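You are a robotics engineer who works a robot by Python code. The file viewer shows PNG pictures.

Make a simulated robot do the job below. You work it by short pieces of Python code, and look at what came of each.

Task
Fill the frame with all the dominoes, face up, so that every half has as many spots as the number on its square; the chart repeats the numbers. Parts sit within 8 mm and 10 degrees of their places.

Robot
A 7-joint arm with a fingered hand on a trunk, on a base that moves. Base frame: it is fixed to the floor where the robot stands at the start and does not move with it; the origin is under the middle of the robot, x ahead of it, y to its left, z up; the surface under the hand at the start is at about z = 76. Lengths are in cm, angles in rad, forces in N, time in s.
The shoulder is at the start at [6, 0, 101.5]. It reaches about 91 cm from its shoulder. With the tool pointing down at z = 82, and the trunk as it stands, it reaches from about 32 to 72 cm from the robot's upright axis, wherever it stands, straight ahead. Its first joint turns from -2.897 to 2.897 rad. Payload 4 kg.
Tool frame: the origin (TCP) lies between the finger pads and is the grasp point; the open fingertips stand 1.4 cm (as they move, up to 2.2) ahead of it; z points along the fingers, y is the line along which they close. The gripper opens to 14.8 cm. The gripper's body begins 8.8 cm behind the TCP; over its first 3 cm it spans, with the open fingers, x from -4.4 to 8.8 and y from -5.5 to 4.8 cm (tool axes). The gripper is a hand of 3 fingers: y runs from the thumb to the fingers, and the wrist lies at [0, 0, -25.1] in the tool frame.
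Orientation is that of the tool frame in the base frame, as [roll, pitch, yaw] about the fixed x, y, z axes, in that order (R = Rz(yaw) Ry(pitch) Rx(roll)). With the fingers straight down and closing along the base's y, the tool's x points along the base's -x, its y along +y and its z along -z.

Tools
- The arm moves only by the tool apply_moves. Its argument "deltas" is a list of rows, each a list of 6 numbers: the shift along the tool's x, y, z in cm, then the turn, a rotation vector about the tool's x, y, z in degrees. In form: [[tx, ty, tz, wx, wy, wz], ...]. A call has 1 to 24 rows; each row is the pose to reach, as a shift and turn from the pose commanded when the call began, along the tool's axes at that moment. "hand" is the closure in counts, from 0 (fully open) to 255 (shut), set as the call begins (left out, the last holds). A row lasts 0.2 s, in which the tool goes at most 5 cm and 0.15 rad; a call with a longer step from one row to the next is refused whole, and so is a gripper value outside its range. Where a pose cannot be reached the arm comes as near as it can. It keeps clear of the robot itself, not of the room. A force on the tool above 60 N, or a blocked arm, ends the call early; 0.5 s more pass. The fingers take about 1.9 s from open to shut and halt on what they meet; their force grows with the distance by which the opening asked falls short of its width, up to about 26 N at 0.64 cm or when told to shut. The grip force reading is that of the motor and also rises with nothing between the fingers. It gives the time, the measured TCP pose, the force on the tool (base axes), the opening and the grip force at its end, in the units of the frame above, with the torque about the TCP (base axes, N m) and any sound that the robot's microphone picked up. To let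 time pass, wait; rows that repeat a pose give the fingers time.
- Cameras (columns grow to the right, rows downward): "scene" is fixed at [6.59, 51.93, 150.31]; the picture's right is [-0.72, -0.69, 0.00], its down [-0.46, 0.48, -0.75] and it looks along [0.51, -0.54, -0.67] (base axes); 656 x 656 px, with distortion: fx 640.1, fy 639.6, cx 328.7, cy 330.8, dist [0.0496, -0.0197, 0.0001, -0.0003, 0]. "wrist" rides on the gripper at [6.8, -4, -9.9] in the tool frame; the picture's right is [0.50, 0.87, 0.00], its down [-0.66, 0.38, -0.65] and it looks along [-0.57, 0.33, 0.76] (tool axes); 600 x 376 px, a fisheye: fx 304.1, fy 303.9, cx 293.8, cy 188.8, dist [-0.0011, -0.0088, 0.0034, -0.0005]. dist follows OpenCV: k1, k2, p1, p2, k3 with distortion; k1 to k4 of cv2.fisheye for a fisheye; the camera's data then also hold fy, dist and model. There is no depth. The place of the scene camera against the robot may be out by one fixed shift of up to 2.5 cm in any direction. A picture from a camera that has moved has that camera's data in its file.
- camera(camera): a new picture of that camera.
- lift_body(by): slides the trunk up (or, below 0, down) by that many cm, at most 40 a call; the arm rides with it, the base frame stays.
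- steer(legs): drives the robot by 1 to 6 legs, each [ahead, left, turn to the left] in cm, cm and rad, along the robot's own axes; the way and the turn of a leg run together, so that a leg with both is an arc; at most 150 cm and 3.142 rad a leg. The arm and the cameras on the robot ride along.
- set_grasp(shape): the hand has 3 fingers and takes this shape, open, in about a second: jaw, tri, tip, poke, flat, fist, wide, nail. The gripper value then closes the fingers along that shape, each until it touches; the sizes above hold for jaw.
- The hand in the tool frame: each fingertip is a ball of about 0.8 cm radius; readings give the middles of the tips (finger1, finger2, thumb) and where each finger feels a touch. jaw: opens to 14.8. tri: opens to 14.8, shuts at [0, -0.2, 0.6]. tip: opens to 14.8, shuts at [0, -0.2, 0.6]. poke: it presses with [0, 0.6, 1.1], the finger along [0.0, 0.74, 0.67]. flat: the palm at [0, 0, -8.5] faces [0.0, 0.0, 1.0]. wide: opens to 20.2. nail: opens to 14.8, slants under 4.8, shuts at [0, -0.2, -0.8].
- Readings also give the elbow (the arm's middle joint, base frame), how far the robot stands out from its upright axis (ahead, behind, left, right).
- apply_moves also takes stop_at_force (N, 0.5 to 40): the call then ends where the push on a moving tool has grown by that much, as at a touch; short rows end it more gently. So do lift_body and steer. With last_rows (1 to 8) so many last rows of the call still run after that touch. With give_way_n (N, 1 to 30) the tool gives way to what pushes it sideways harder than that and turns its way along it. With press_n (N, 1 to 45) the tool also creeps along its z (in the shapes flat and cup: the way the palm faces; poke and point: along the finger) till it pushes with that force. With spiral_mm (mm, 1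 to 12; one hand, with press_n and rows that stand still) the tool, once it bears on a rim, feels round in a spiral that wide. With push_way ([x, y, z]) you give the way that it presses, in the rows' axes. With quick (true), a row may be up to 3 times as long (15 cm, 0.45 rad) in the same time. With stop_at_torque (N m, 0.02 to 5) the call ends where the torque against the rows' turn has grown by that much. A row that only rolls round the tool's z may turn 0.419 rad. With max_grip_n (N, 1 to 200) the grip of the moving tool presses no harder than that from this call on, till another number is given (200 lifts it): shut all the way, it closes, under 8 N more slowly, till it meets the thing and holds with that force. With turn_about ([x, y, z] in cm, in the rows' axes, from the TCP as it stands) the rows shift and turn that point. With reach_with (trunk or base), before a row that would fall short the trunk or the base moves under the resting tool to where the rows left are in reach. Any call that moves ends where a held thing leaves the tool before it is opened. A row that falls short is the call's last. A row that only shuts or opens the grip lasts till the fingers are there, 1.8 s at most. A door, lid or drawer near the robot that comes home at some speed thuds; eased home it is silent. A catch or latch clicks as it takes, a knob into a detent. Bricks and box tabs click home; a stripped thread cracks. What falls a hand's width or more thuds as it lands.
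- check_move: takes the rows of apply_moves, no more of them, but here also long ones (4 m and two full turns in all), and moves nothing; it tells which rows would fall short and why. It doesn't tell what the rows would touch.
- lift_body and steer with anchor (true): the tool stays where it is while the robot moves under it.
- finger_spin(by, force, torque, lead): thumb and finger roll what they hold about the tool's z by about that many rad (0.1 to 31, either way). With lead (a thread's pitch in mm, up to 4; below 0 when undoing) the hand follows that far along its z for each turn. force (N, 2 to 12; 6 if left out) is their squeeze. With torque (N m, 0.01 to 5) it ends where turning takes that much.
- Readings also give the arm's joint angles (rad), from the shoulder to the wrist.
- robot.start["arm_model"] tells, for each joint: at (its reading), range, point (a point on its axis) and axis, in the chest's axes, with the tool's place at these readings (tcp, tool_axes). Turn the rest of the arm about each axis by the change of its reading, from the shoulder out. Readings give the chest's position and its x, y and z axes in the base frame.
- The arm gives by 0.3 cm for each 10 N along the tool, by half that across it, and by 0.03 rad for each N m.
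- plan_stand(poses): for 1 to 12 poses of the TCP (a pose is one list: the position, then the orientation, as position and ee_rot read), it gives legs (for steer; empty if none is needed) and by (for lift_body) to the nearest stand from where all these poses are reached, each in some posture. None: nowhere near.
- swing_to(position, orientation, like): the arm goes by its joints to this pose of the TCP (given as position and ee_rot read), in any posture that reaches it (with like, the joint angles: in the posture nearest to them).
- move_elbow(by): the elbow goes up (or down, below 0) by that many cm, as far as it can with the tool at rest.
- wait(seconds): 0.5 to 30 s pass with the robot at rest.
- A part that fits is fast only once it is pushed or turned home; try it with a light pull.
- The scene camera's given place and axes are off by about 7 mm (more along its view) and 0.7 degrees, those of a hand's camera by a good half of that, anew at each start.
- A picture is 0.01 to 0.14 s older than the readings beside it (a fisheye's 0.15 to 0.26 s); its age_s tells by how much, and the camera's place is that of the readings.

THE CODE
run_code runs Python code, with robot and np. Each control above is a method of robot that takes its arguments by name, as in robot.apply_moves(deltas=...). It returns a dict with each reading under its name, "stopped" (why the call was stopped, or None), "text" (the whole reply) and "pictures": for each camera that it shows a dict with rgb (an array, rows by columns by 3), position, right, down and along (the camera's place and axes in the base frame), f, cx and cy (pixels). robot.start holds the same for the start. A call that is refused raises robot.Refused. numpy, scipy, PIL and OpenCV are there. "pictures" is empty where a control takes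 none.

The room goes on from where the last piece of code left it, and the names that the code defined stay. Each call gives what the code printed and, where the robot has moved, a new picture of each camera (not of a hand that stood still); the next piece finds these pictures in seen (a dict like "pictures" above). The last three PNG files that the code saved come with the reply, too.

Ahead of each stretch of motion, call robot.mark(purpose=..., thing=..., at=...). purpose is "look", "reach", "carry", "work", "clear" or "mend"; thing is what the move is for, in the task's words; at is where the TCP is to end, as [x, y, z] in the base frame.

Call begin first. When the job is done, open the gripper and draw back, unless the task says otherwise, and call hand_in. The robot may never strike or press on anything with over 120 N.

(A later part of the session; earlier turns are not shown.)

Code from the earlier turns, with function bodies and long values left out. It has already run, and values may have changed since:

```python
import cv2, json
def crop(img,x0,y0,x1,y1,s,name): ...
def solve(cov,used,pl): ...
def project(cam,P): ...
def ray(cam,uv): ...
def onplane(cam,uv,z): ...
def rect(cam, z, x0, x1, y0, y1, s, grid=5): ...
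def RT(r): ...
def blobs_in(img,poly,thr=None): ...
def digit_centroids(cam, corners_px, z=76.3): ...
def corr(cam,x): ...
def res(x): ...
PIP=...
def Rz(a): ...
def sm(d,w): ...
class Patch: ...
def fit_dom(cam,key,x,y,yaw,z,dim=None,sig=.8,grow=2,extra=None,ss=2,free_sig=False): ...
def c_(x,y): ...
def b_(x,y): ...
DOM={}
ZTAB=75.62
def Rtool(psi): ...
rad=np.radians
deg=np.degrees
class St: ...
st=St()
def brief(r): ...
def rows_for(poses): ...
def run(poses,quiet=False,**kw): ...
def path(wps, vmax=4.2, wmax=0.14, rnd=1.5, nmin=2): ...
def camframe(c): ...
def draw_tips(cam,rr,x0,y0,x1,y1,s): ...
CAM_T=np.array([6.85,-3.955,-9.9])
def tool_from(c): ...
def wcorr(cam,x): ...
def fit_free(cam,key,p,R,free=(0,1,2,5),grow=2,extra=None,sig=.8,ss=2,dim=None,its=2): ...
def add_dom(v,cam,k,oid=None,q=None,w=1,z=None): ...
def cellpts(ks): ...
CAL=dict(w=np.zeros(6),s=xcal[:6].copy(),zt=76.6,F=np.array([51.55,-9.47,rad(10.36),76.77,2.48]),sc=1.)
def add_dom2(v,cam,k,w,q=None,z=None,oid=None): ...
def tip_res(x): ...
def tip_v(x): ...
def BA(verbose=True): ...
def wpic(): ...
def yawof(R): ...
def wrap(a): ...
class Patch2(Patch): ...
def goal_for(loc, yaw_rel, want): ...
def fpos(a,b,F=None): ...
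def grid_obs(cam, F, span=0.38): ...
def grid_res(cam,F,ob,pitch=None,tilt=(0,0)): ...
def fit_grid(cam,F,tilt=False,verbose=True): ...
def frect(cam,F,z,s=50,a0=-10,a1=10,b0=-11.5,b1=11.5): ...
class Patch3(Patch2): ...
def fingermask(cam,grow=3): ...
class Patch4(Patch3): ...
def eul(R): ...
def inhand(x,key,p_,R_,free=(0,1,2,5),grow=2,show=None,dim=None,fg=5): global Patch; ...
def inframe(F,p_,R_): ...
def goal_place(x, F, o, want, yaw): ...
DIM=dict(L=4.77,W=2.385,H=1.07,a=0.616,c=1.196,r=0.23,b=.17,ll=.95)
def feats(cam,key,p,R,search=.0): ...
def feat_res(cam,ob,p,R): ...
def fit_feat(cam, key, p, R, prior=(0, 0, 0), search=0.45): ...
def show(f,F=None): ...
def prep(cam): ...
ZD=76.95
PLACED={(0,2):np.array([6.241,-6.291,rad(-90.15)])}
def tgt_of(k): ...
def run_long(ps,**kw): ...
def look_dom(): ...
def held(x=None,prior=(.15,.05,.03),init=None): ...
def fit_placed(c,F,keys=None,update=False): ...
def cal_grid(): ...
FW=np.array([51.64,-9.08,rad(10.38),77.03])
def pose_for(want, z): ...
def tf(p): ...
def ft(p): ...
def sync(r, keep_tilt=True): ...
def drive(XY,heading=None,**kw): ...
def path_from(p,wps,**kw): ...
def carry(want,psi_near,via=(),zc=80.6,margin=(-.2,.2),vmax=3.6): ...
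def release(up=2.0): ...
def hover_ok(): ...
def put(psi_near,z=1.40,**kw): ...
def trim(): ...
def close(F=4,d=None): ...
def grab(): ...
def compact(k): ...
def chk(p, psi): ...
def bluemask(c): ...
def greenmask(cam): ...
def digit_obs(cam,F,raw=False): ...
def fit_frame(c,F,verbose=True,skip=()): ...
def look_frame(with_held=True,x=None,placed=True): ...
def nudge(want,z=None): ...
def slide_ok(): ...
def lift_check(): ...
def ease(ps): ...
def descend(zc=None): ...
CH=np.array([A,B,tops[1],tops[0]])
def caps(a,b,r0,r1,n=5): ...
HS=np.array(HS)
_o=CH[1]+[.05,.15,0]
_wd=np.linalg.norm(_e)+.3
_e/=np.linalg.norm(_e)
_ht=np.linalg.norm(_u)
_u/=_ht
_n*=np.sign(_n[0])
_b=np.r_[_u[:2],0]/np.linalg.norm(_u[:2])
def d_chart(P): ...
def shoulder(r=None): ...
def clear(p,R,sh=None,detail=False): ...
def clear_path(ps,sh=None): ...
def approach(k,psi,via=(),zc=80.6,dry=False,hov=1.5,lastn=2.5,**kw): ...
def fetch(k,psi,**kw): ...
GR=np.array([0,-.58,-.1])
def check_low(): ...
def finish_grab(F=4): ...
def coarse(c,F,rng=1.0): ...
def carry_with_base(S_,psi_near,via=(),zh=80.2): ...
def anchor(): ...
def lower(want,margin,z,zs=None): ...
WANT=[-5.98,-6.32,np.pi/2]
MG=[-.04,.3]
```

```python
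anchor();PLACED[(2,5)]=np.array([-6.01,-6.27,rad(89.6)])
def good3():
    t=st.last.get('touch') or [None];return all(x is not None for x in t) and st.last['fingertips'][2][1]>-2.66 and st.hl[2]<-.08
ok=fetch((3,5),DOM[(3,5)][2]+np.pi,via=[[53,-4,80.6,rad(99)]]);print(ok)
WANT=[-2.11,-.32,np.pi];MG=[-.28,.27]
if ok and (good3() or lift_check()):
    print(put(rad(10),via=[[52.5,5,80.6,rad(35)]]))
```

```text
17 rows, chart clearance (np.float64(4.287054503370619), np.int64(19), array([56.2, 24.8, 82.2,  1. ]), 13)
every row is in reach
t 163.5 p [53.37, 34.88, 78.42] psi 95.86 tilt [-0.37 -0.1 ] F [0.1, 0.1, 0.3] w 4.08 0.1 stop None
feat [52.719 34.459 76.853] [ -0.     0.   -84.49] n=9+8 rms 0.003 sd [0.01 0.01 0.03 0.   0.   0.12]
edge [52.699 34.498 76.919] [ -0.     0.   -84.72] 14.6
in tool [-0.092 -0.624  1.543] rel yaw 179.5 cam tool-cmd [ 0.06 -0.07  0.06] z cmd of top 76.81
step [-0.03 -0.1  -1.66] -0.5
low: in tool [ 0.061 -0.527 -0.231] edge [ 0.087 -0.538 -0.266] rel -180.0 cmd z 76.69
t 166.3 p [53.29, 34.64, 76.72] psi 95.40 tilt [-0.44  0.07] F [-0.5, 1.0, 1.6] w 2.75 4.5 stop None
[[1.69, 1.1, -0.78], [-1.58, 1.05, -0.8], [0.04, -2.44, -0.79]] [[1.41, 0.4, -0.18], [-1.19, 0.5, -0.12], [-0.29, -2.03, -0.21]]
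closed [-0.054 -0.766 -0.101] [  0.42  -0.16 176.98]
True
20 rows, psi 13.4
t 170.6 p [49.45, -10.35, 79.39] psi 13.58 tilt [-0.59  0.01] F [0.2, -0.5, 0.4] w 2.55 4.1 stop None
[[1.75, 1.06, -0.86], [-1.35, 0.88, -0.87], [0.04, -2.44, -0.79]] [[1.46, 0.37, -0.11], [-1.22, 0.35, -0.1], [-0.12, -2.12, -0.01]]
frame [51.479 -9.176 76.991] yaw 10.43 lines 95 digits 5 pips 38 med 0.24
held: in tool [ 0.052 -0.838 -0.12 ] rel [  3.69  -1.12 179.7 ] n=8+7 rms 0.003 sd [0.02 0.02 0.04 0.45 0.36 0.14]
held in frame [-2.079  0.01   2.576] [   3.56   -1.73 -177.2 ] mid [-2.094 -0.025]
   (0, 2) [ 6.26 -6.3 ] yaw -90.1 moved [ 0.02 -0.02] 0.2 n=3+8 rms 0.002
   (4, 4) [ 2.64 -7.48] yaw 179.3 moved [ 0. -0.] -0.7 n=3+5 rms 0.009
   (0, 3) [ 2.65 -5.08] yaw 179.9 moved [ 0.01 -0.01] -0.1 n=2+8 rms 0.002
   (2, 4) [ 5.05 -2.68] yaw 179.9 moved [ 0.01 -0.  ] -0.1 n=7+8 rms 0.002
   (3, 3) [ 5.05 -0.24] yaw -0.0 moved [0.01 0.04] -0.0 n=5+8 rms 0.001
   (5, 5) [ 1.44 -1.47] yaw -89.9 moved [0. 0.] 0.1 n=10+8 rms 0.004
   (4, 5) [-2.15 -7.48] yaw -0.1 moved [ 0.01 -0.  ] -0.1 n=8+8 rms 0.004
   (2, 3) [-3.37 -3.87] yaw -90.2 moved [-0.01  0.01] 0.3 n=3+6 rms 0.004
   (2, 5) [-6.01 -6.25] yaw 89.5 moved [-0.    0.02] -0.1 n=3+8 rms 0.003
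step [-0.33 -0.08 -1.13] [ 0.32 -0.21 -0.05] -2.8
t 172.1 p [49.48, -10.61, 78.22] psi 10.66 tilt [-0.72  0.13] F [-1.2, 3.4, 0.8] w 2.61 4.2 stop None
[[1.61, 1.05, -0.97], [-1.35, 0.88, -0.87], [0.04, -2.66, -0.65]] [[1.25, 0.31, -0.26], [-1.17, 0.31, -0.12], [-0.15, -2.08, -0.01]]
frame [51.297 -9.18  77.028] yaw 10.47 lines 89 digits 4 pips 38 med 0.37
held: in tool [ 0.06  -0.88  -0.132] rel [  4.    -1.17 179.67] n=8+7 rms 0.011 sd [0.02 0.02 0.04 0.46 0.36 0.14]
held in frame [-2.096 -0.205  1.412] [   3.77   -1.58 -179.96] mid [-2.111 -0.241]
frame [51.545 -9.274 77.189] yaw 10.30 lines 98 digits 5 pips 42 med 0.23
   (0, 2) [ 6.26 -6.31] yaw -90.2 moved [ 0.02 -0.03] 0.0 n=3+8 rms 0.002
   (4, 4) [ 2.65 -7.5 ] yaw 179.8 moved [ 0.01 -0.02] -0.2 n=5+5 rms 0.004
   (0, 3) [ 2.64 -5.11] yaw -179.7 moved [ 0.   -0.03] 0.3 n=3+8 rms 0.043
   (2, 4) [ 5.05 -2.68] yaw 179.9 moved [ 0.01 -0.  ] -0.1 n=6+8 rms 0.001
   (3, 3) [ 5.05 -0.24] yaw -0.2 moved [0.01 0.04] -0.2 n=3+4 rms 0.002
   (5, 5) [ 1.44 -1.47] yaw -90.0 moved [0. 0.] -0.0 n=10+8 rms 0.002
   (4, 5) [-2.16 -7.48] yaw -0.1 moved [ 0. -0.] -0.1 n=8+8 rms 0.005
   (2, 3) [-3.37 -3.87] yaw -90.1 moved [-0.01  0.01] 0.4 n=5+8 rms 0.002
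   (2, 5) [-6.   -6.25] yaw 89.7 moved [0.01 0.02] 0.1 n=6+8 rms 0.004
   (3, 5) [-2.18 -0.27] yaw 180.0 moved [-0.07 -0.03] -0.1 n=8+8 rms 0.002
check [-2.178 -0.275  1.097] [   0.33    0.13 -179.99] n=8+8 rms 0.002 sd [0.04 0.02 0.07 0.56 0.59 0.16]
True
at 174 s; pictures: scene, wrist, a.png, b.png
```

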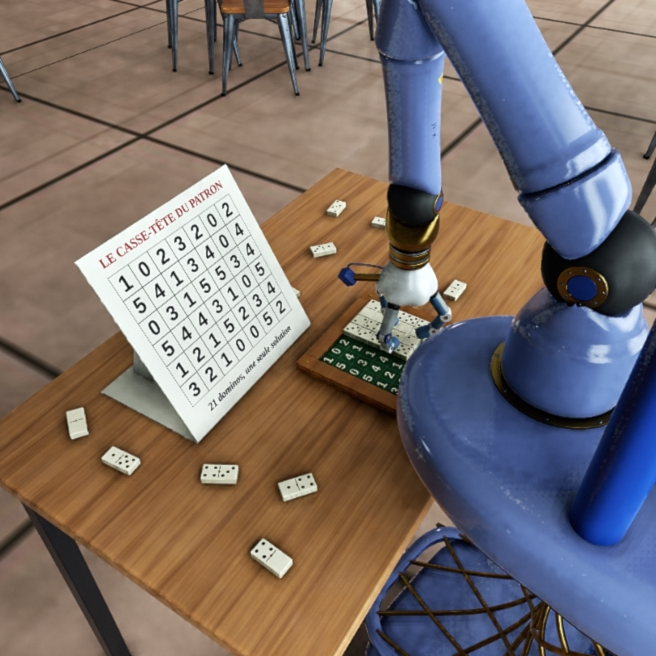

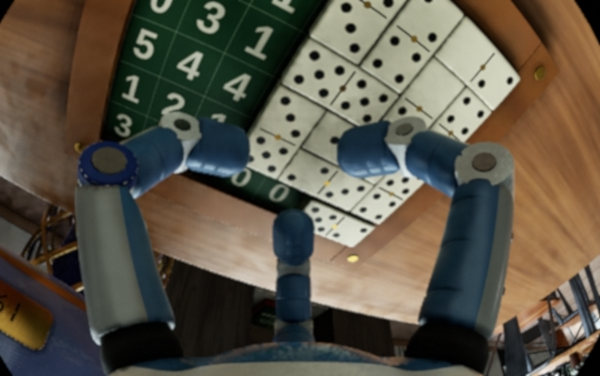

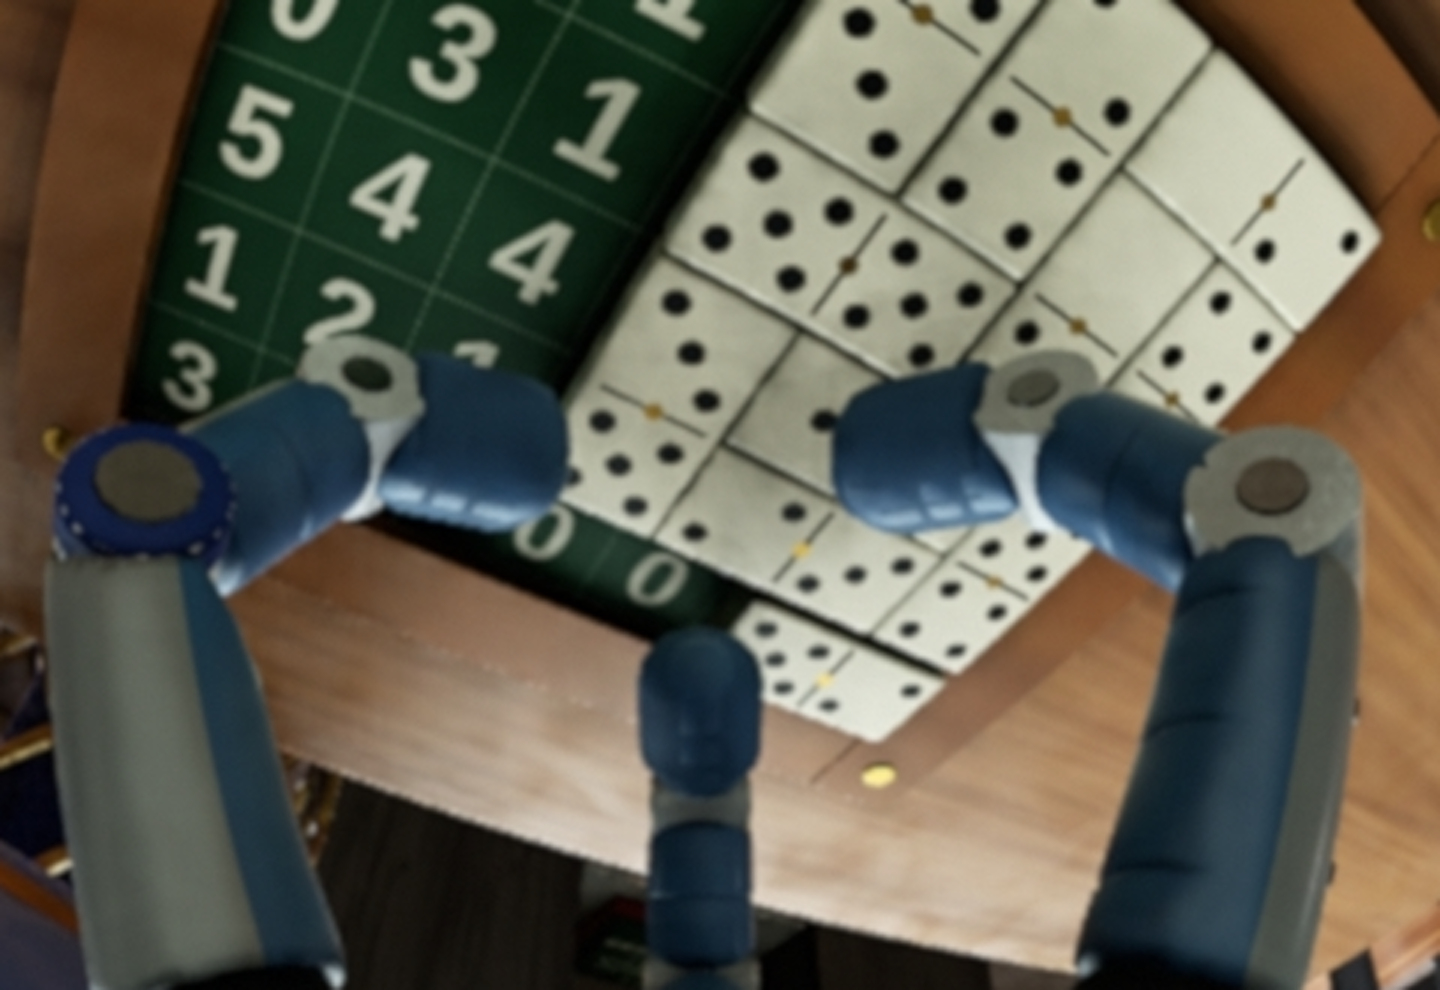

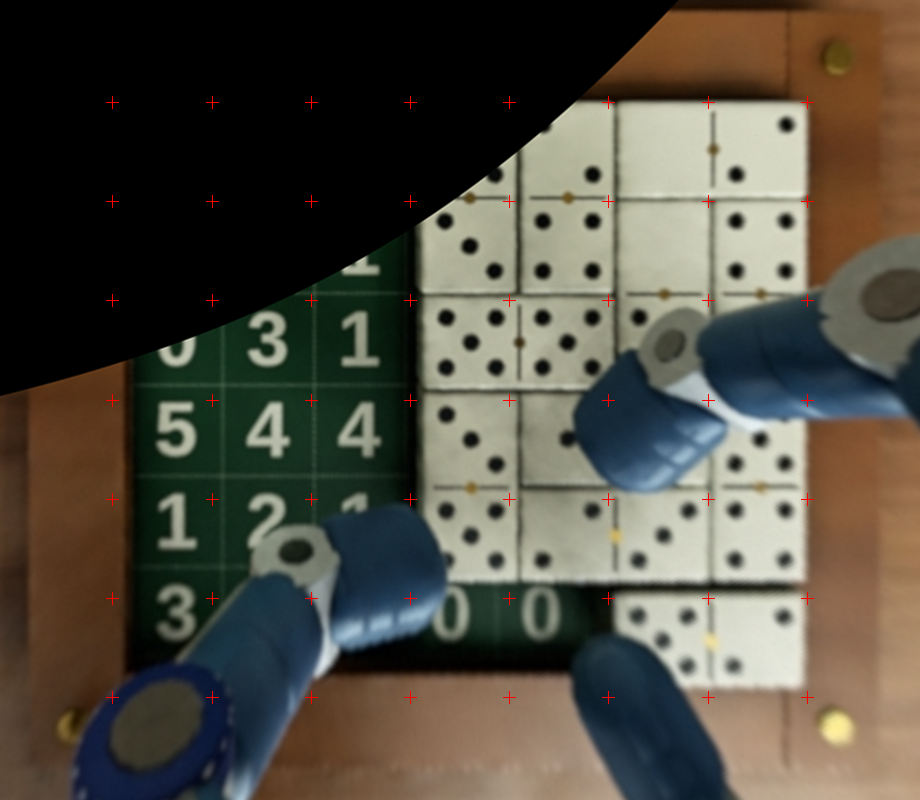

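```python
import inspect, types
names=[n for n,v in globals().items() if isinstance(v,types.FunctionType)]
print(names)
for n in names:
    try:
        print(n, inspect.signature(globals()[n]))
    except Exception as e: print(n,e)
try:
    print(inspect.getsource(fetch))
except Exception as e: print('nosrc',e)
print({k:np.round(v,2) for k,v in PLACED.items()})
print({k:v for k,v in DOM.items()})
print(vars(st) if hasattr(st,'__dict__') else st)
from PIL import Image
r=robot.camera(camera='scene')
Image.fromarray(r['pictures']['scene']['rgb']).resize((1312,1312),Image.LANCZOS).save('s.png')
r=robot.camera(camera='wrist')
Image.fromarray(r['pictures']['wrist']['rgb']).resize((1200,752),Image.LANCZOS).save('w.png')
```

```text
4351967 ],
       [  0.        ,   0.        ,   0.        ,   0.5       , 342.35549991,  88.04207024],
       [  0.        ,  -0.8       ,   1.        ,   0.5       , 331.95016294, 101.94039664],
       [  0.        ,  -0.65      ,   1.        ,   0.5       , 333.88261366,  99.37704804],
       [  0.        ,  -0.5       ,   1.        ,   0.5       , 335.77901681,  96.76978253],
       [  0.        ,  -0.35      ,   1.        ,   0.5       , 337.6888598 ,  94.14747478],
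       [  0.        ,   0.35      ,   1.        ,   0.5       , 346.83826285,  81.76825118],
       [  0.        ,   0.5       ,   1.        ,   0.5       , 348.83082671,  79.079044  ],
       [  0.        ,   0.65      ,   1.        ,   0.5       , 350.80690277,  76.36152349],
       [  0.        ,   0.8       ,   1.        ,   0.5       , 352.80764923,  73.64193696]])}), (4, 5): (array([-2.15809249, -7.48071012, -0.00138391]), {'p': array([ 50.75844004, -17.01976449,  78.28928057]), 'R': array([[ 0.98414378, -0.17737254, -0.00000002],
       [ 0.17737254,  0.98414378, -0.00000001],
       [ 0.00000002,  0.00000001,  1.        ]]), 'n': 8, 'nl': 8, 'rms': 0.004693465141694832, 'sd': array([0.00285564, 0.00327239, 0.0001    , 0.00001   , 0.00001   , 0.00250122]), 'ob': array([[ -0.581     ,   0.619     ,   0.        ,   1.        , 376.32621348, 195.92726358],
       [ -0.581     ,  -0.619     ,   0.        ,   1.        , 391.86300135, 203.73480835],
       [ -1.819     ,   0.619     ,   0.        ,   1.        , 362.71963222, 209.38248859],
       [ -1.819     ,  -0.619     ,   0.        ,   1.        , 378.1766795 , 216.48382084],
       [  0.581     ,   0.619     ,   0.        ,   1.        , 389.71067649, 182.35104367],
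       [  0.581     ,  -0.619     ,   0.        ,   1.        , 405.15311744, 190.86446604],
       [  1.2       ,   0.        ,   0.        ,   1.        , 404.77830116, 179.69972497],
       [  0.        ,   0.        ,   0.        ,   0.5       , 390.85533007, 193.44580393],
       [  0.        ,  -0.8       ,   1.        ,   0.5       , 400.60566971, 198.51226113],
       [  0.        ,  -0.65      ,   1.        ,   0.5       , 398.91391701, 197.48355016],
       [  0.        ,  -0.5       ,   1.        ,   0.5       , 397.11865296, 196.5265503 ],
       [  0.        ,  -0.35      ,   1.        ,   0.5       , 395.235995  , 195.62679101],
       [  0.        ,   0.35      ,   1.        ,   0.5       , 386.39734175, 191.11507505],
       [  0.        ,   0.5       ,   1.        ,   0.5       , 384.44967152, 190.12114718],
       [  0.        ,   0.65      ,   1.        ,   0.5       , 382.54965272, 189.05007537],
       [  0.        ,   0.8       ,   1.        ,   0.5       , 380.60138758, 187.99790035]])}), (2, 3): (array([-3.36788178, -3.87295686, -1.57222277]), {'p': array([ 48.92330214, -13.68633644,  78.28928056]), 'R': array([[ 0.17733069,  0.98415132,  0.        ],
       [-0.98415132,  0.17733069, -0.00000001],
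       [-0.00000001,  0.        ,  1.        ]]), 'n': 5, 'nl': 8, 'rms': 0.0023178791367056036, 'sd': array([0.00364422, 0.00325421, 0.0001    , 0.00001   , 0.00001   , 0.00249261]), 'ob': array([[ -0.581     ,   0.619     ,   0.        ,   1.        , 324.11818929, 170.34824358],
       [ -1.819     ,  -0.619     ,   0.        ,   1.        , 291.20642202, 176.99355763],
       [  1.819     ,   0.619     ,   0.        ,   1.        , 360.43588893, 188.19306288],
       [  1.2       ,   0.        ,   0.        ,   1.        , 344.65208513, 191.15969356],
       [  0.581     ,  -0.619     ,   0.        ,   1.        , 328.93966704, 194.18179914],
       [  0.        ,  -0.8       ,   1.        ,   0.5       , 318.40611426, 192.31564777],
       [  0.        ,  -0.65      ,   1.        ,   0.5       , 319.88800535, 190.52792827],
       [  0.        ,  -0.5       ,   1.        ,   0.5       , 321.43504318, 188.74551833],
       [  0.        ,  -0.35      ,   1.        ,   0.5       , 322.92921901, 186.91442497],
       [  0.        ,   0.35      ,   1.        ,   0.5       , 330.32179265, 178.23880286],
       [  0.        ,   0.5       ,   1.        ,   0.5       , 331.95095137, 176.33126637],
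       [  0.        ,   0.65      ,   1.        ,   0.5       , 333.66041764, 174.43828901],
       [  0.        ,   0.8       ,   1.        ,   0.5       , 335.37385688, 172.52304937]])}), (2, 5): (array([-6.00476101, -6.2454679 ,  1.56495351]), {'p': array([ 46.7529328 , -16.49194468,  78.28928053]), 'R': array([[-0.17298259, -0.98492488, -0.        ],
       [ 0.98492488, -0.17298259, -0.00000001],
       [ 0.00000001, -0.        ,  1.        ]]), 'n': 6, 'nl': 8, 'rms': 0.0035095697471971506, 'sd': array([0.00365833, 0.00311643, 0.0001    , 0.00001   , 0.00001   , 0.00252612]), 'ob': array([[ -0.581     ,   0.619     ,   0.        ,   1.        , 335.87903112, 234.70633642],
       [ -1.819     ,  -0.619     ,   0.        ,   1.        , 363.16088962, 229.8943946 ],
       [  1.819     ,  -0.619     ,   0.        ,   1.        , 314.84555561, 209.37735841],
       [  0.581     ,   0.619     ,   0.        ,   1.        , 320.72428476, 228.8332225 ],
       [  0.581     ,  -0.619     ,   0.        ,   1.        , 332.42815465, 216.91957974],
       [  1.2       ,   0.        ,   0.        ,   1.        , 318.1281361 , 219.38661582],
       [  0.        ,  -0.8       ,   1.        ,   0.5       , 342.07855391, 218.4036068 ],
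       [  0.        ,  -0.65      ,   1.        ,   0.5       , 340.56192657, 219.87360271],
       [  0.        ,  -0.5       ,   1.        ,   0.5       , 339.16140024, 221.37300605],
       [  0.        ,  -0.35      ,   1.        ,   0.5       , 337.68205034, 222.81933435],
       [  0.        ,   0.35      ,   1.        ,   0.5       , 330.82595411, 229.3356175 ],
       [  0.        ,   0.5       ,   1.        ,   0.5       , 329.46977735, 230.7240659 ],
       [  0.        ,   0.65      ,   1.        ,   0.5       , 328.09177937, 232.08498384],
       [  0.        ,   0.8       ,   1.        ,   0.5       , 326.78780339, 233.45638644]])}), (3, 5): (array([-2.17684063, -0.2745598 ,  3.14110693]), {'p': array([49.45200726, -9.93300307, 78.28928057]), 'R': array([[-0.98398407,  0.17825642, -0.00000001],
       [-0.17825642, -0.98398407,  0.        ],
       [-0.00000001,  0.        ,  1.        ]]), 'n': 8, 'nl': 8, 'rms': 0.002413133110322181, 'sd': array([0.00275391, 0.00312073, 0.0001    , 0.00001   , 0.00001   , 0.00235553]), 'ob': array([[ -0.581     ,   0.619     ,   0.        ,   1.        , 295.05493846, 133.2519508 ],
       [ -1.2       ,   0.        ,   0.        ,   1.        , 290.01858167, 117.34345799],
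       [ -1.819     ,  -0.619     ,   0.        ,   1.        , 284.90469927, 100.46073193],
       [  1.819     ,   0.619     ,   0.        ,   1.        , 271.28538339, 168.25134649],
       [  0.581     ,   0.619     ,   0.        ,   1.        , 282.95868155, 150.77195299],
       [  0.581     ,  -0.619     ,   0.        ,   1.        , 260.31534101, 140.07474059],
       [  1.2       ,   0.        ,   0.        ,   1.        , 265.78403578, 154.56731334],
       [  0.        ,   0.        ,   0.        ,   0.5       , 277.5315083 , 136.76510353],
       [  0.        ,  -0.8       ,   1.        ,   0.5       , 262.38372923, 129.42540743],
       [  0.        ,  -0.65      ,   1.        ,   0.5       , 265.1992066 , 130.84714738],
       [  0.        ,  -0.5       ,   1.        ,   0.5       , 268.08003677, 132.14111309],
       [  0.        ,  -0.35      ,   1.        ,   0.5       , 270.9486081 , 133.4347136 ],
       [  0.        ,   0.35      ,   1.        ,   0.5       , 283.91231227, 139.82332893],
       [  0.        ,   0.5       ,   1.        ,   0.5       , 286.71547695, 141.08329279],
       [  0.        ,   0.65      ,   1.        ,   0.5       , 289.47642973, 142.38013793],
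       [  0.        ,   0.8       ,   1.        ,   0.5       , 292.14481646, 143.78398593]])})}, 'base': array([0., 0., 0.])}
at 174 s; pictures: s.png, w.png
```

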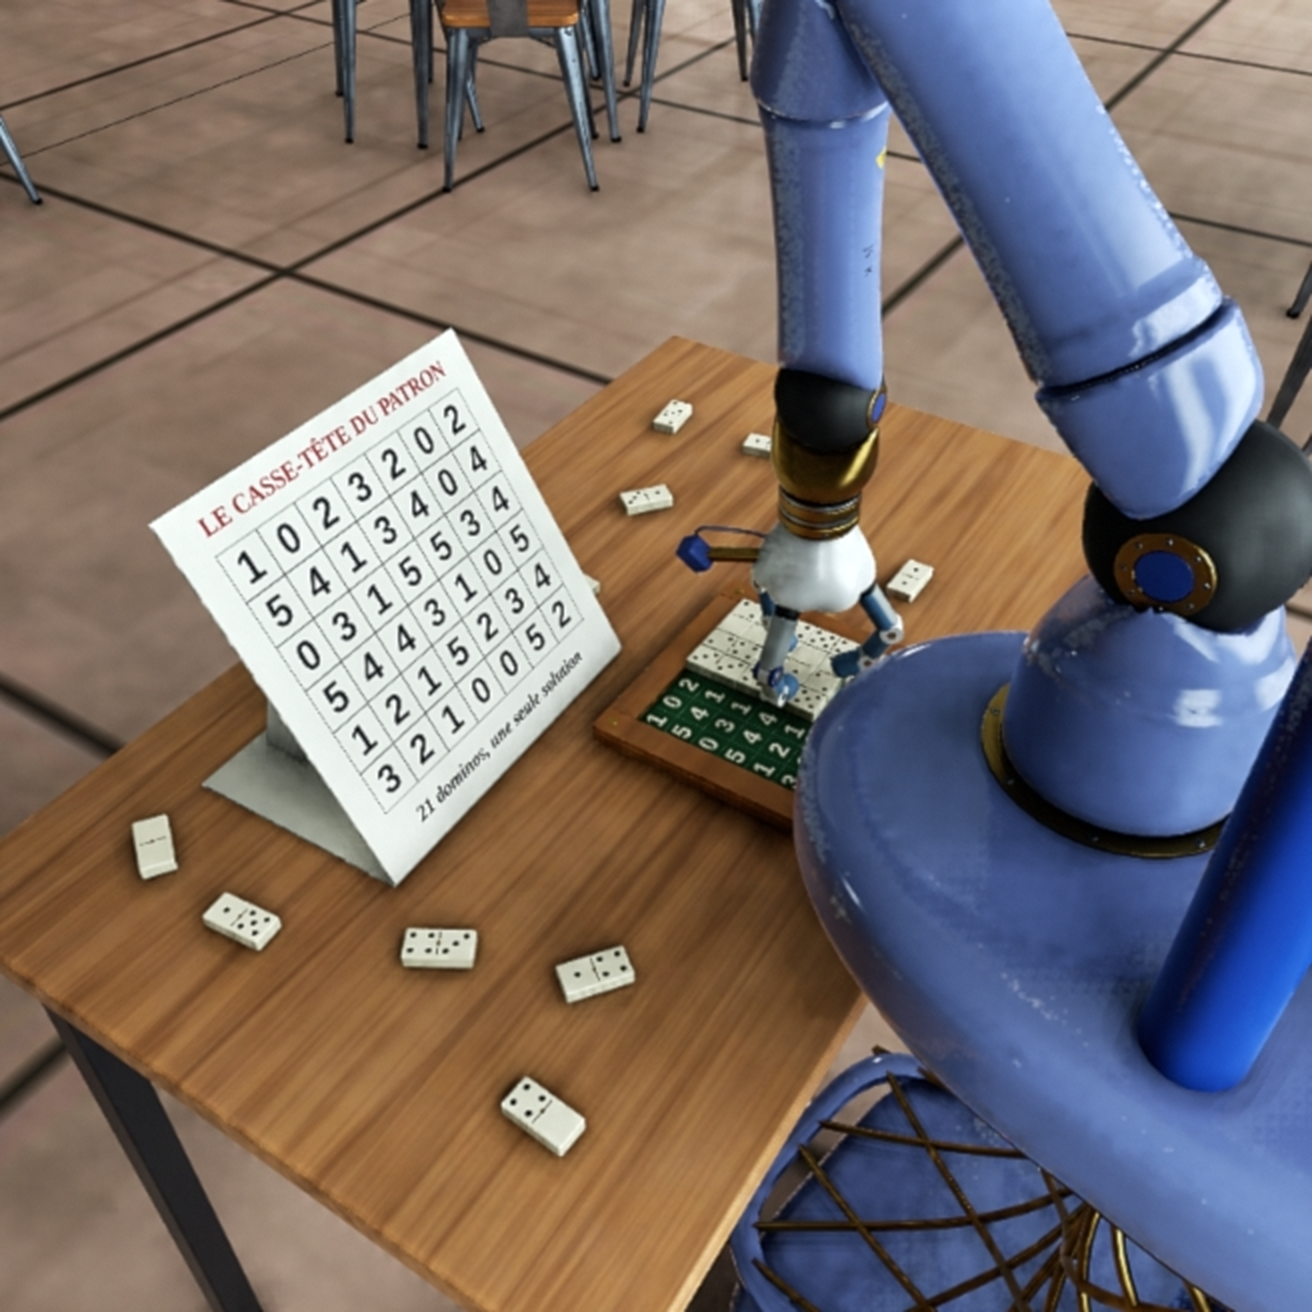

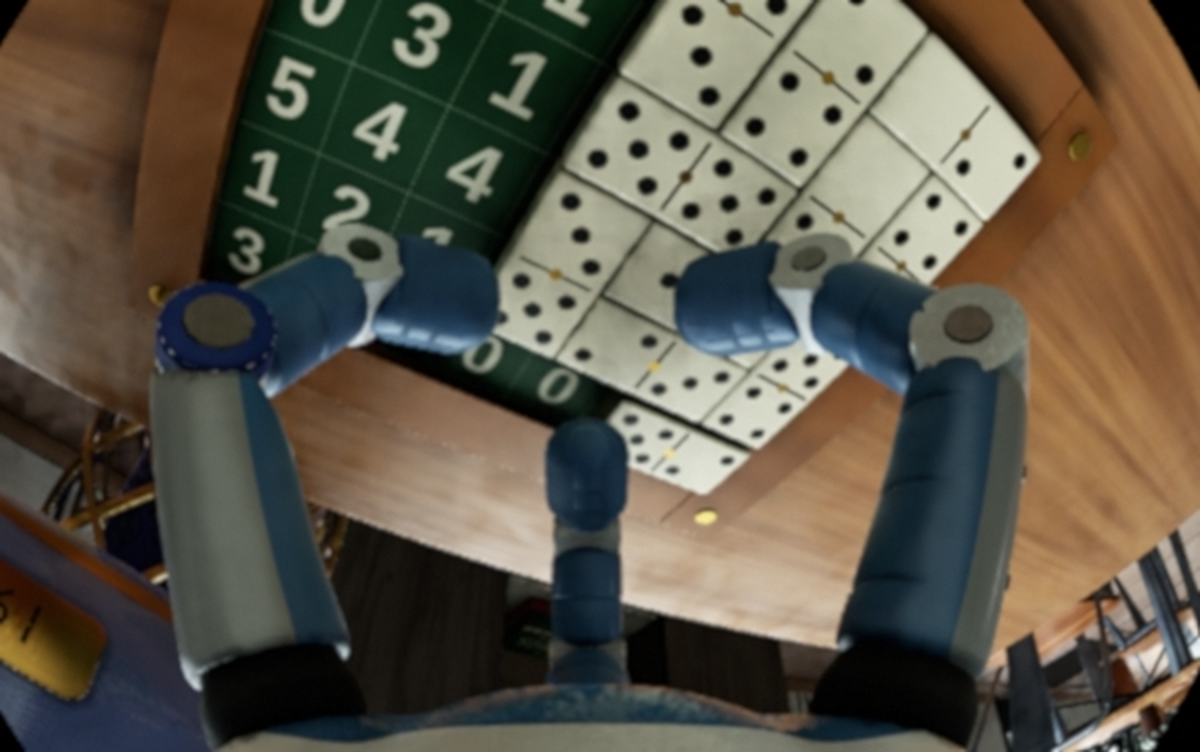

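```python
print('HS',HS.round(1).tolist())
print('CH',CH,'_o',_o,_e,_u,_n,_b,_wd,_ht,'ZD',ZD,'ZTAB',ZTAB,'FW',FW, 'DIM',DIM)
print({k:(np.round(v[:2],1).tolist(),round(float(deg(v[2])),1)) for k,v in DOM.items() if k not in PLACED})
print(st.last['text'])
```

```text
HS [[3.1, 1.8, -8.8, 1.1], [3.7, 2.1, -7.7, 1.1], [4.3, 2.5, -6.6, 1.2], [4.9, 2.8, -5.6, 1.2], [5.5, 3.1, -4.5, 1.2], [5.5, 3.1, -4.5, 1.2], [4.9, 2.8, -3.0, 1.1], [4.3, 2.5, -1.6, 1.0], [4.3, 2.5, -1.6, 1.0], [3.4, 1.9, -1.2, 1.0], [2.5, 1.4, -0.8, 1.0], [2.3, 1.3, -10.3, 2.2], [-3.1, 1.8, -8.8, 1.1], [-3.7, 2.1, -7.7, 1.1], [-4.3, 2.5, -6.6, 1.2], [-4.9, 2.8, -5.6, 1.2], [-5.5, 3.1, -4.5, 1.2], [-5.5, 3.1, -4.5, 1.2], [-4.9, 2.8, -3.0, 1.1], [-4.3, 2.5, -1.6, 1.0], [-4.3, 2.5, -1.6, 1.0], [-3.4, 1.9, -1.2, 1.0], [-2.5, 1.4, -0.8, 1.0], [-2.3, 1.3, -10.3, 2.2], [-0.0, -3.6, -8.8, 1.1], [-0.0, -4.3, -7.7, 1.1], [-0.0, -5.0, -6.6, 1.2], [-0.0, -5.6, -5.6, 1.2], [-0.0, -6.3, -4.5, 1.2], [-0.0, -6.3, -4.5, 1.2], [-0.0, -5.6, -3.0, 1.1], [-0.0, -5.0, -1.6, 1.0], [-0.0, -5.0, -1.6, 1.0], [-0.0, -3.9, -1.2, 1.0], [-0.0, -2.8, -0.8, 1.0], [-0.0, -2.7, -10.3, 2.2], [0.0, 0.0, -11.5, 4.0], [0.0, 0.0, -14.0, 3.1], [0.0, 0.0, -16.0, 3.1], [0.0, 0.0, -18.0, 3.1], [0.0, 0.0, -20.5, 3.7], [0.0, 0.0, -25.1, 3.9], [3.0, -1.7, -11.0, 1.3], [4.4, -2.5, -10.9, 1.5], [5.8, -3.4, -10.7, 1.8], [7.2, -4.2, -10.6, 2.0]]
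CH [[ 58.86505309  23.64512642  75.95      ]
 [ 65.27203754  -5.85835812  75.95      ]
 [ 79.78375291  -2.7069902  102.13735816]
 [ 73.61529697  26.84829326 102.06798723]] _o [65.32203754 -5.70835812 75.95      ] [-0.21221405  0.97722321  0.        ] [0.48203999 0.10467993 0.8698733 ] [ 0.85006038  0.18459934 -0.49327521] [0.97722321 0.21221405 0.        ] 30.49114190733661 30.104795800693793 ZD 76.95 ZTAB 75.62 FW [51.51373765 -9.25884542  0.18116518 77.08      ] DIM {'L': 4.8, 'W': 2.4, 'H': 1.1, 'a': 0.619, 'c': 1.2, 'r': 0.23, 'b': 0.17, 'll': 0.95}
{(0, 0): ([74.3, 33.5], 156.3), (1, 5): ([63.9, 33.0], -164.3), (3, 4): ([52.2, 25.1], 41.5), (1, 4): ([43.0, 19.3], -115.9), (0, 4): ([38.1, 28.5], 6.2), (1, 1): ([52.2, -30.2], -80.0), (1, 3): ([78.7, -23.0], 63.6), (1, 2): ([76.0, -38.5], -159.6), (2, 2): ([87.3, -36.1], -72.2), (0, 5): ([74.7, -8.6], 3.9)}
time_s: 173.9
position: [49.45, -10.84, 80.23]
ee_rot: [-3.139, 0.01, 0.184]
contact_force: [-0.1, -0.2, 0.4]
torque: [-0.03, -0.04, 0.0]
grip_width: 4.11
grasp_force: 0.1
shape: nail
fingertips: [[2.38, 1.45, -0.83], [-2.52, 1.4, -0.89], [0.03, -2.91, -0.85]]
joint angles: [-0.143, 0.625, -0.375, 2.471, 1.18, 0.234, 0.052]
elbow: [44.34, -2.84, 136.51]
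joints allow a turn about the tool's z of: [3.142, -5.411]
trunk travel left (down, up): [-54.8, 4.2]
robot x, y, heading: [16.01, -5.3, 0.003]
stands out: [41.9, 34.9, 32.5, 30.5]
chest position: [16.13, -5.03, 111.22]
chest axes: [[1.0, 0.004, 0.0], [-0.004, 1.0, -0.0001], [0.0, 0.0001, 1.0]]
at 174 s; pictures: none, as the robot has not moved
```

```python
anchor();PLACED[(2,5)]=np.array([-6.01,-6.26,rad(89.6)])
print({k:np.r_[v[:2].round(2),deg(v[2]).round(1)].tolist() for k,v in PLACED.items()})
approach((1,2),rad(20.4),dry=True)
S2=np.array([24.1,-26.1,111.3])
for k,ps_ in [((0,5),[3.9]),((0,0),[-23.7,156.3]),((1,5),[15.7,195.7])]:
    for ps in ps_:
        t=np.r_[DOM[k][:2],ZD]-Rtool(rad(ps))@GR
        print(k,ps,[ (round(clear(t+[0,0,h],Rtool(rad(ps)),sh),2)) for sh in (shoulder(),S2) for h in (0,1.5,3)], np.linalg.norm((t-shoulder())[:2]).round(1))
```

```text
{(0, 2): [6.24, -6.29, -90.2], (4, 4): [2.64, -7.48, 180.0], (0, 3): [2.64, -5.08, -180.0], (2, 4): [5.04, -2.68, 180.0], (3, 3): [5.04, -0.28, 0.0], (5, 5): [1.44, -1.48, -90.0], (4, 5): [-2.16, -7.48, -0.0], (0, 1): [-0.96, -3.88, 90.0], (2, 3): [-3.36, -3.88, -90.1], (2, 5): [-6.01, -6.26, 89.6], (3, 5): [-2.16, -0.28, 180.0]}
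14 rows, chart clearance (np.float64(10.574143196664336), np.int64(45), array([ 62.2, -12.2,  91. ,   2. ]), 4)
every row is in reach
(0, 5) 3.9 [np.float64(1.0), np.float64(0.67), np.float64(0.5), np.float64(1.0), np.float64(0.67), np.float64(0.5)] 52.8
(0, 0) -23.7 [np.float64(0.86), np.float64(1.34), np.float64(2.16), np.float64(-0.15), np.float64(0.22), np.float64(1.02)] 64.4
(0, 0) 156.3 [np.float64(1.22), np.float64(1.81), np.float64(2.67), np.float64(-0.19), np.float64(0.38), np.float64(1.19)] 65.4
(1, 5) 15.7 [np.float64(2.55), np.float64(2.86), np.float64(3.07), np.float64(2.55), np.float64(2.86), np.float64(3.07)] 56.2
(1, 5) 195.7 [np.float64(2.44), np.float64(1.84), np.float64(1.3), np.float64(2.44), np.float64(1.84), np.float64(1.3)] 56.7
at 174 s; pictures: scene, wrist
```

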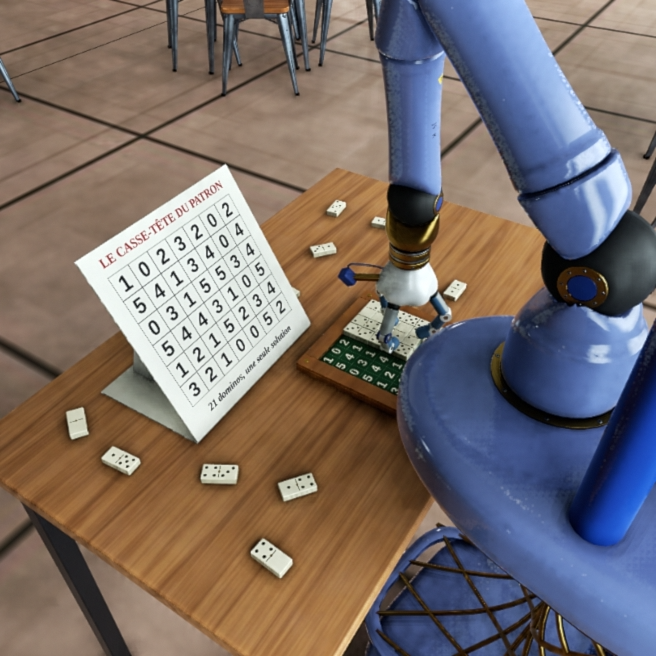

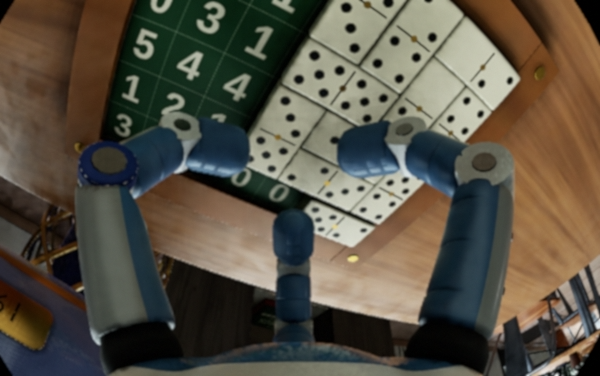

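```python
ok=fetch((1,2),rad(20.4));print(ok,good3() if ok is not None else None)
```

```text
14 rows, chart clearance (np.float64(10.574143196664336), np.int64(45), array([ 62.2, -12.2,  91. ,   2. ]), 4)
every row is in reach
t 177.1 p [76.28, -39.11, 78.05] psi 20.57 tilt [-0.52  0.09] F [-0.2, 0.2, 0.4] w 4.11 0.1 stop None
feat [ 76.129 -38.709  76.908] [   0.     -0.   -158.67] n=4+8 rms 0.002 sd [0.02 0.02 0.04 0.   0.   0.19]
edge [ 76.123 -38.71   76.901] [   0.     -0.   -158.74] 5.9
in tool [-0.084 -0.366  1.266] rel yaw -179.2 cam tool-cmd [ 0.17  0.05 -0.18] z cmd of top 77.08
step [ 0.   -0.23 -1.39] 0.8
low: in tool [-0.015 -0.664 -0.175] edge [-0.036 -0.656 -0.148] rel 179.7 cmd z 76.96
t 179.6 p [76.19, -39.13, 76.76] psi 21.08 tilt [-0.56  0.19] F [-0.4, 0.1, 1.7] w 2.82 4.0 stop None
[[1.6, 1.08, -0.93], [-1.56, 1.16, -0.96], [-0.01, -2.46, -0.74]] [[1.42, 0.32, -0.17], [-1.35, 0.51, -0.14], [0.03, -2.03, -0.47]]
closed [-0.014 -0.693 -0.189] [   0.34    0.46 -179.55]
True True
at 180 s; pictures: scene, wrist, a.png
```

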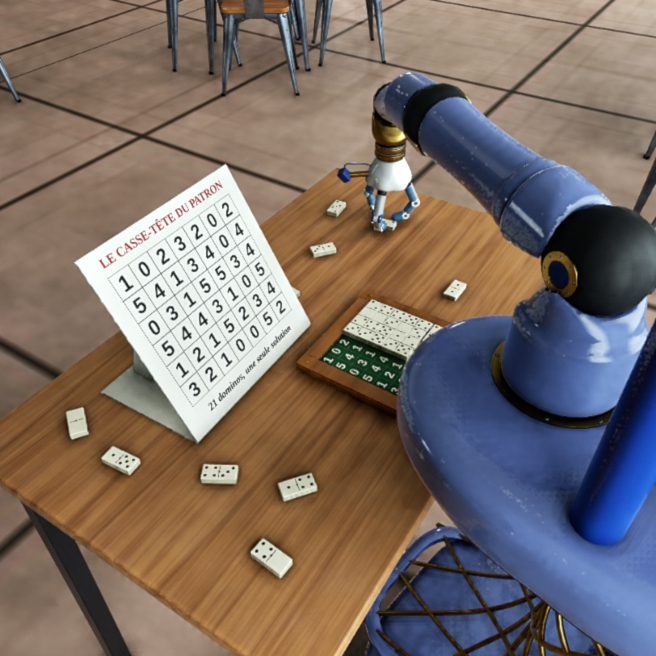

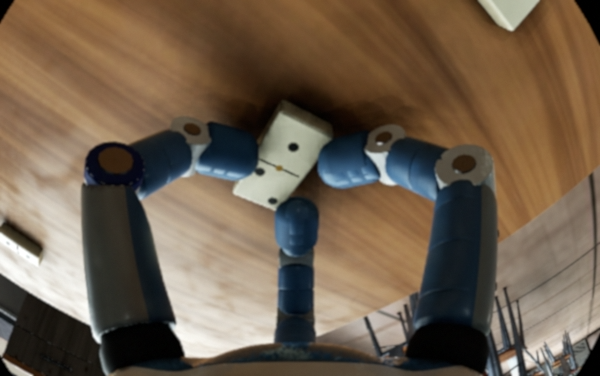

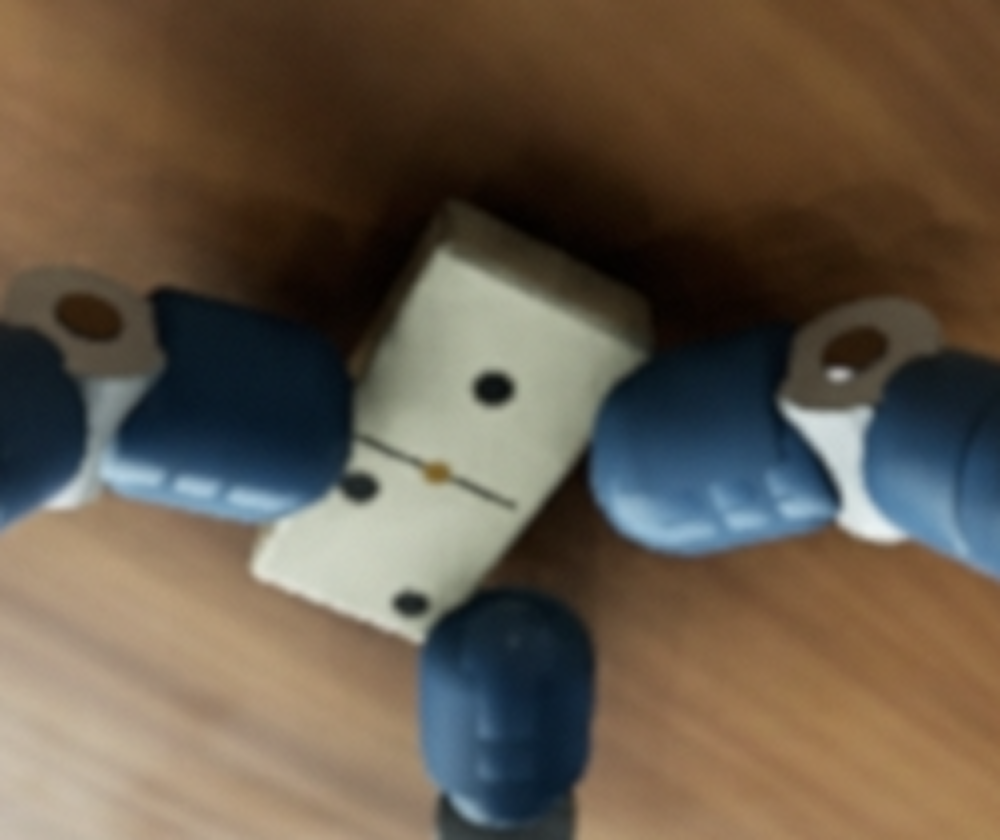

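```python
def carry(want,psi_near,via=(),zc=80.6,margin=(-.2,.2),vmax=3.6,dry=False,need=1.2,lastn=2.5):
    want=[want[0]+margin[0],want[1]+margin[1],want[2]]
    Rl=st.hR;yaw_now=yawof(st.R@Rl);psi=st.psi+wrap(FW[2]+want[2]-yaw_now)
    per=np.pi if st.k[0]==st.k[1] else 2*np.pi;psi+=per*np.round((psi_near-psi)/per)
    t=np.r_[fpos(want[0],want[1],FW),FW[3]+2.5]-Rtool(psi)@(st.hl*[1,1,0]+[0,-.04,-.12])
    d=t[:2]-(np.array(via[-1][:2]) if len(via) else st.p[:2]);u=d/np.linalg.norm(d);n=min(lastn,np.linalg.norm(d)/3)
    wp=list(via)+[[*(t[:2]-u*n),zc,psi-np.sign(psi-st.psi)*min(abs(psi-st.psi)*.08,.1)],[*t,psi]];pre=[];a=st.p
    if st.p[2]<zc-1.5:
        pre=[(st.p+[0,0,.12],st.R),(st.p+[0,0,.7],st.R)];a=pre[-1][0]
        if not(len(via) and via[0][2]<zc-1): wp=[[*st.p[:2],zc-.6,st.psi]]+wp
    ps=pre+ease(path_from(a,wp,vmax=vmax,wmax=.145,rnd=1.0));cl=clear_path(ps);print(len(ps),'rows, psi %.1f'%deg(psi),'chart',cl,'cam-axis %.1f'%cam_axis(ps))
    ck=robot.check_move(deltas=[[float(v) for v in x] for x in rows_for(ps[::max(1,-(-len(ps)//23))]+ps[-1:])])['text'].split('fingertips')[0];print(ck.strip())
    if dry or cl[0]<need or 'fall short' in ck: return False
    robot.mark(purpose='carry',thing='domino %d-%d'%st.k,at=[float(t[0]),float(t[1]),float(t[2]-1.1)])
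    r=run_long(ps);print(r['fingertips'],r.get('touch'));st.hl=st.hl*[1,1,0]+[0,-.04,-.12];look_frame();return True
def cam_axis(ps):
    return min(np.linalg.norm((p+R@[6.8,-4,-9.9])[:2]-np.array(st.last['chest position'][:2])) for p,R in ps)
def put(psi_near,z=1.40,**kw):
    if not carry(WANT,psi_near,margin=MG,**kw): print('NOT MOVED');return False
    if not hover_ok(): print('HOVER?');return False
    lower(WANT,MG,z,z+.05)
    if not slide_ok(): print('SLIDE?');return False
    ok=release()
    if not ok: print('LIES?')
    return ok
print(tgt_of((1,2)),compact((1,2)))
WANT=[5.08,2.10,0.];MG=[-.28,.27]
print(put(rad(190),via=[[60,-21,80.6,rad(110)]]))
```

```text
[4.96 2.48 0.  ] [5.04 2.12 0.  ]
27 rows, psi 189.9 chart (np.float64(5.746296224651134), np.int64(19), array([59.5, -2.2, 81.1,  1. ]), 27) cam-axis 33.8
every row is in reach
t 185.7 p [55.8, -5.28, 79.35] psi -169.94 tilt [-0.62  0.22] F [-0.5, -0.6, -0.8] w 2.6 3.6 stop None
[[1.57, 0.97, -0.82], [-1.54, 1.02, -0.91], [0.04, -2.41, -0.83]] [[1.29, 0.4, -0.13], [-1.37, 0.37, -0.05], [-0.21, -1.97, 0.02]]
frame [51.601 -9.04  77.071] yaw 10.67 lines 97 digits 6 pips 26 med 0.33
held: in tool [ 0.022 -0.751 -0.09 ] rel [  4.41   1.12 179.44] n=3+6 rms 0.002 sd [0.03 0.02 0.05 1.   0.49 0.22]
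held in frame [4.827 2.131 2.52 ] [ 4.62  1.8  -1.03] mid [4.811 2.175]
   (0, 2) [ 6.25 -6.27] yaw -90.1 moved [0.   0.02] 0.1 n=3+8 rms 0.001
   (4, 4) [ 2.65 -7.47] yaw 179.9 moved [0.01 0.01] -0.1 n=6+8 rms 0.001
   (0, 3) [ 2.65 -5.08] yaw 180.0 moved [0.01 0.  ] -0.0 n=3+8 rms 0.001
   (2, 4) [ 5.05 -2.67] yaw -180.0 moved [0.   0.01] 0.0 n=6+8 rms 0.003
   (3, 3) [ 5.05 -0.23] yaw 0.1 moved [0.01 0.05] 0.1 n=2+0 rms 0.000
   (5, 5) [ 1.45 -1.47] yaw -90.0 moved [0.01 0.01] -0.0 n=11+8 rms 0.001
step [-0.06  0.19 -1.07] [ 0.33 -0.21 -0.05] 1.0
t 187.3 p [55.95, -5.32, 78.31] psi -169.02 tilt [-0.68  0.19] F [-0.7, 2.0, 1.0] w 2.6 3.7 stop None
[[1.57, 0.97, -0.82], [-1.54, 1.02, -0.91], [0.04, -2.41, -0.83]] [[1.31, 0.37, -0.07], [-1.31, 0.35, -0.07], [-0.14, -1.99, 0.01]]
frame [51.542 -9.108 77.022] yaw 10.41 lines 94 digits 6 pips 26 med 0.36
held: in tool [ 0.019 -0.742 -0.089] rel [  4.34   1.06 179.49] n=3+6 rms 0.002 sd [0.03 0.02 0.05 1.   0.49 0.22]
held in frame [4.995 2.113 1.391] [4.61 1.76 0.01] mid [4.978 2.157]
frame [51.583 -9.11  77.359] yaw 10.34 lines 97 digits 5 pips 24 med 0.27
   (0, 2) [ 6.25 -6.26] yaw -90.0 moved [0.01 0.02] 0.2 n=3+8 rms 0.001
   (4, 4) [ 2.66 -7.47] yaw -179.9 moved [0.02 0.01] 0.1 n=5+8 rms 0.001
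   (0, 3) [ 2.66 -5.07] yaw -180.0 moved [0.02 0.01] 0.0 n=2+8 rms 0.001
   (2, 4) [ 5.05 -2.67] yaw 180.0 moved [0.01 0.01] -0.0 n=6+8 rms 0.003
   (3, 3) [ 5.05 -0.28] yaw 0.0 moved [0.01 0.  ] 0.0 n=4+8 rms 0.003
   (5, 5) [ 1.45 -1.47] yaw -89.8 moved [0.01 0.  ] 0.3 n=10+8 rms 0.001
   (1, 2) [5.04 2.15] yaw 0.1 moved [ 0.06 -0.  ] 0.1 n=4+8 rms 0.002
check [5.042 2.155 1.095] [-0.1   0.36  0.14] n=4+8 rms 0.001 sd [0.05 0.04 0.11 0.76 0.87 0.25]
True
at 189 s; pictures: scene, wrist, a.png, b.png
```

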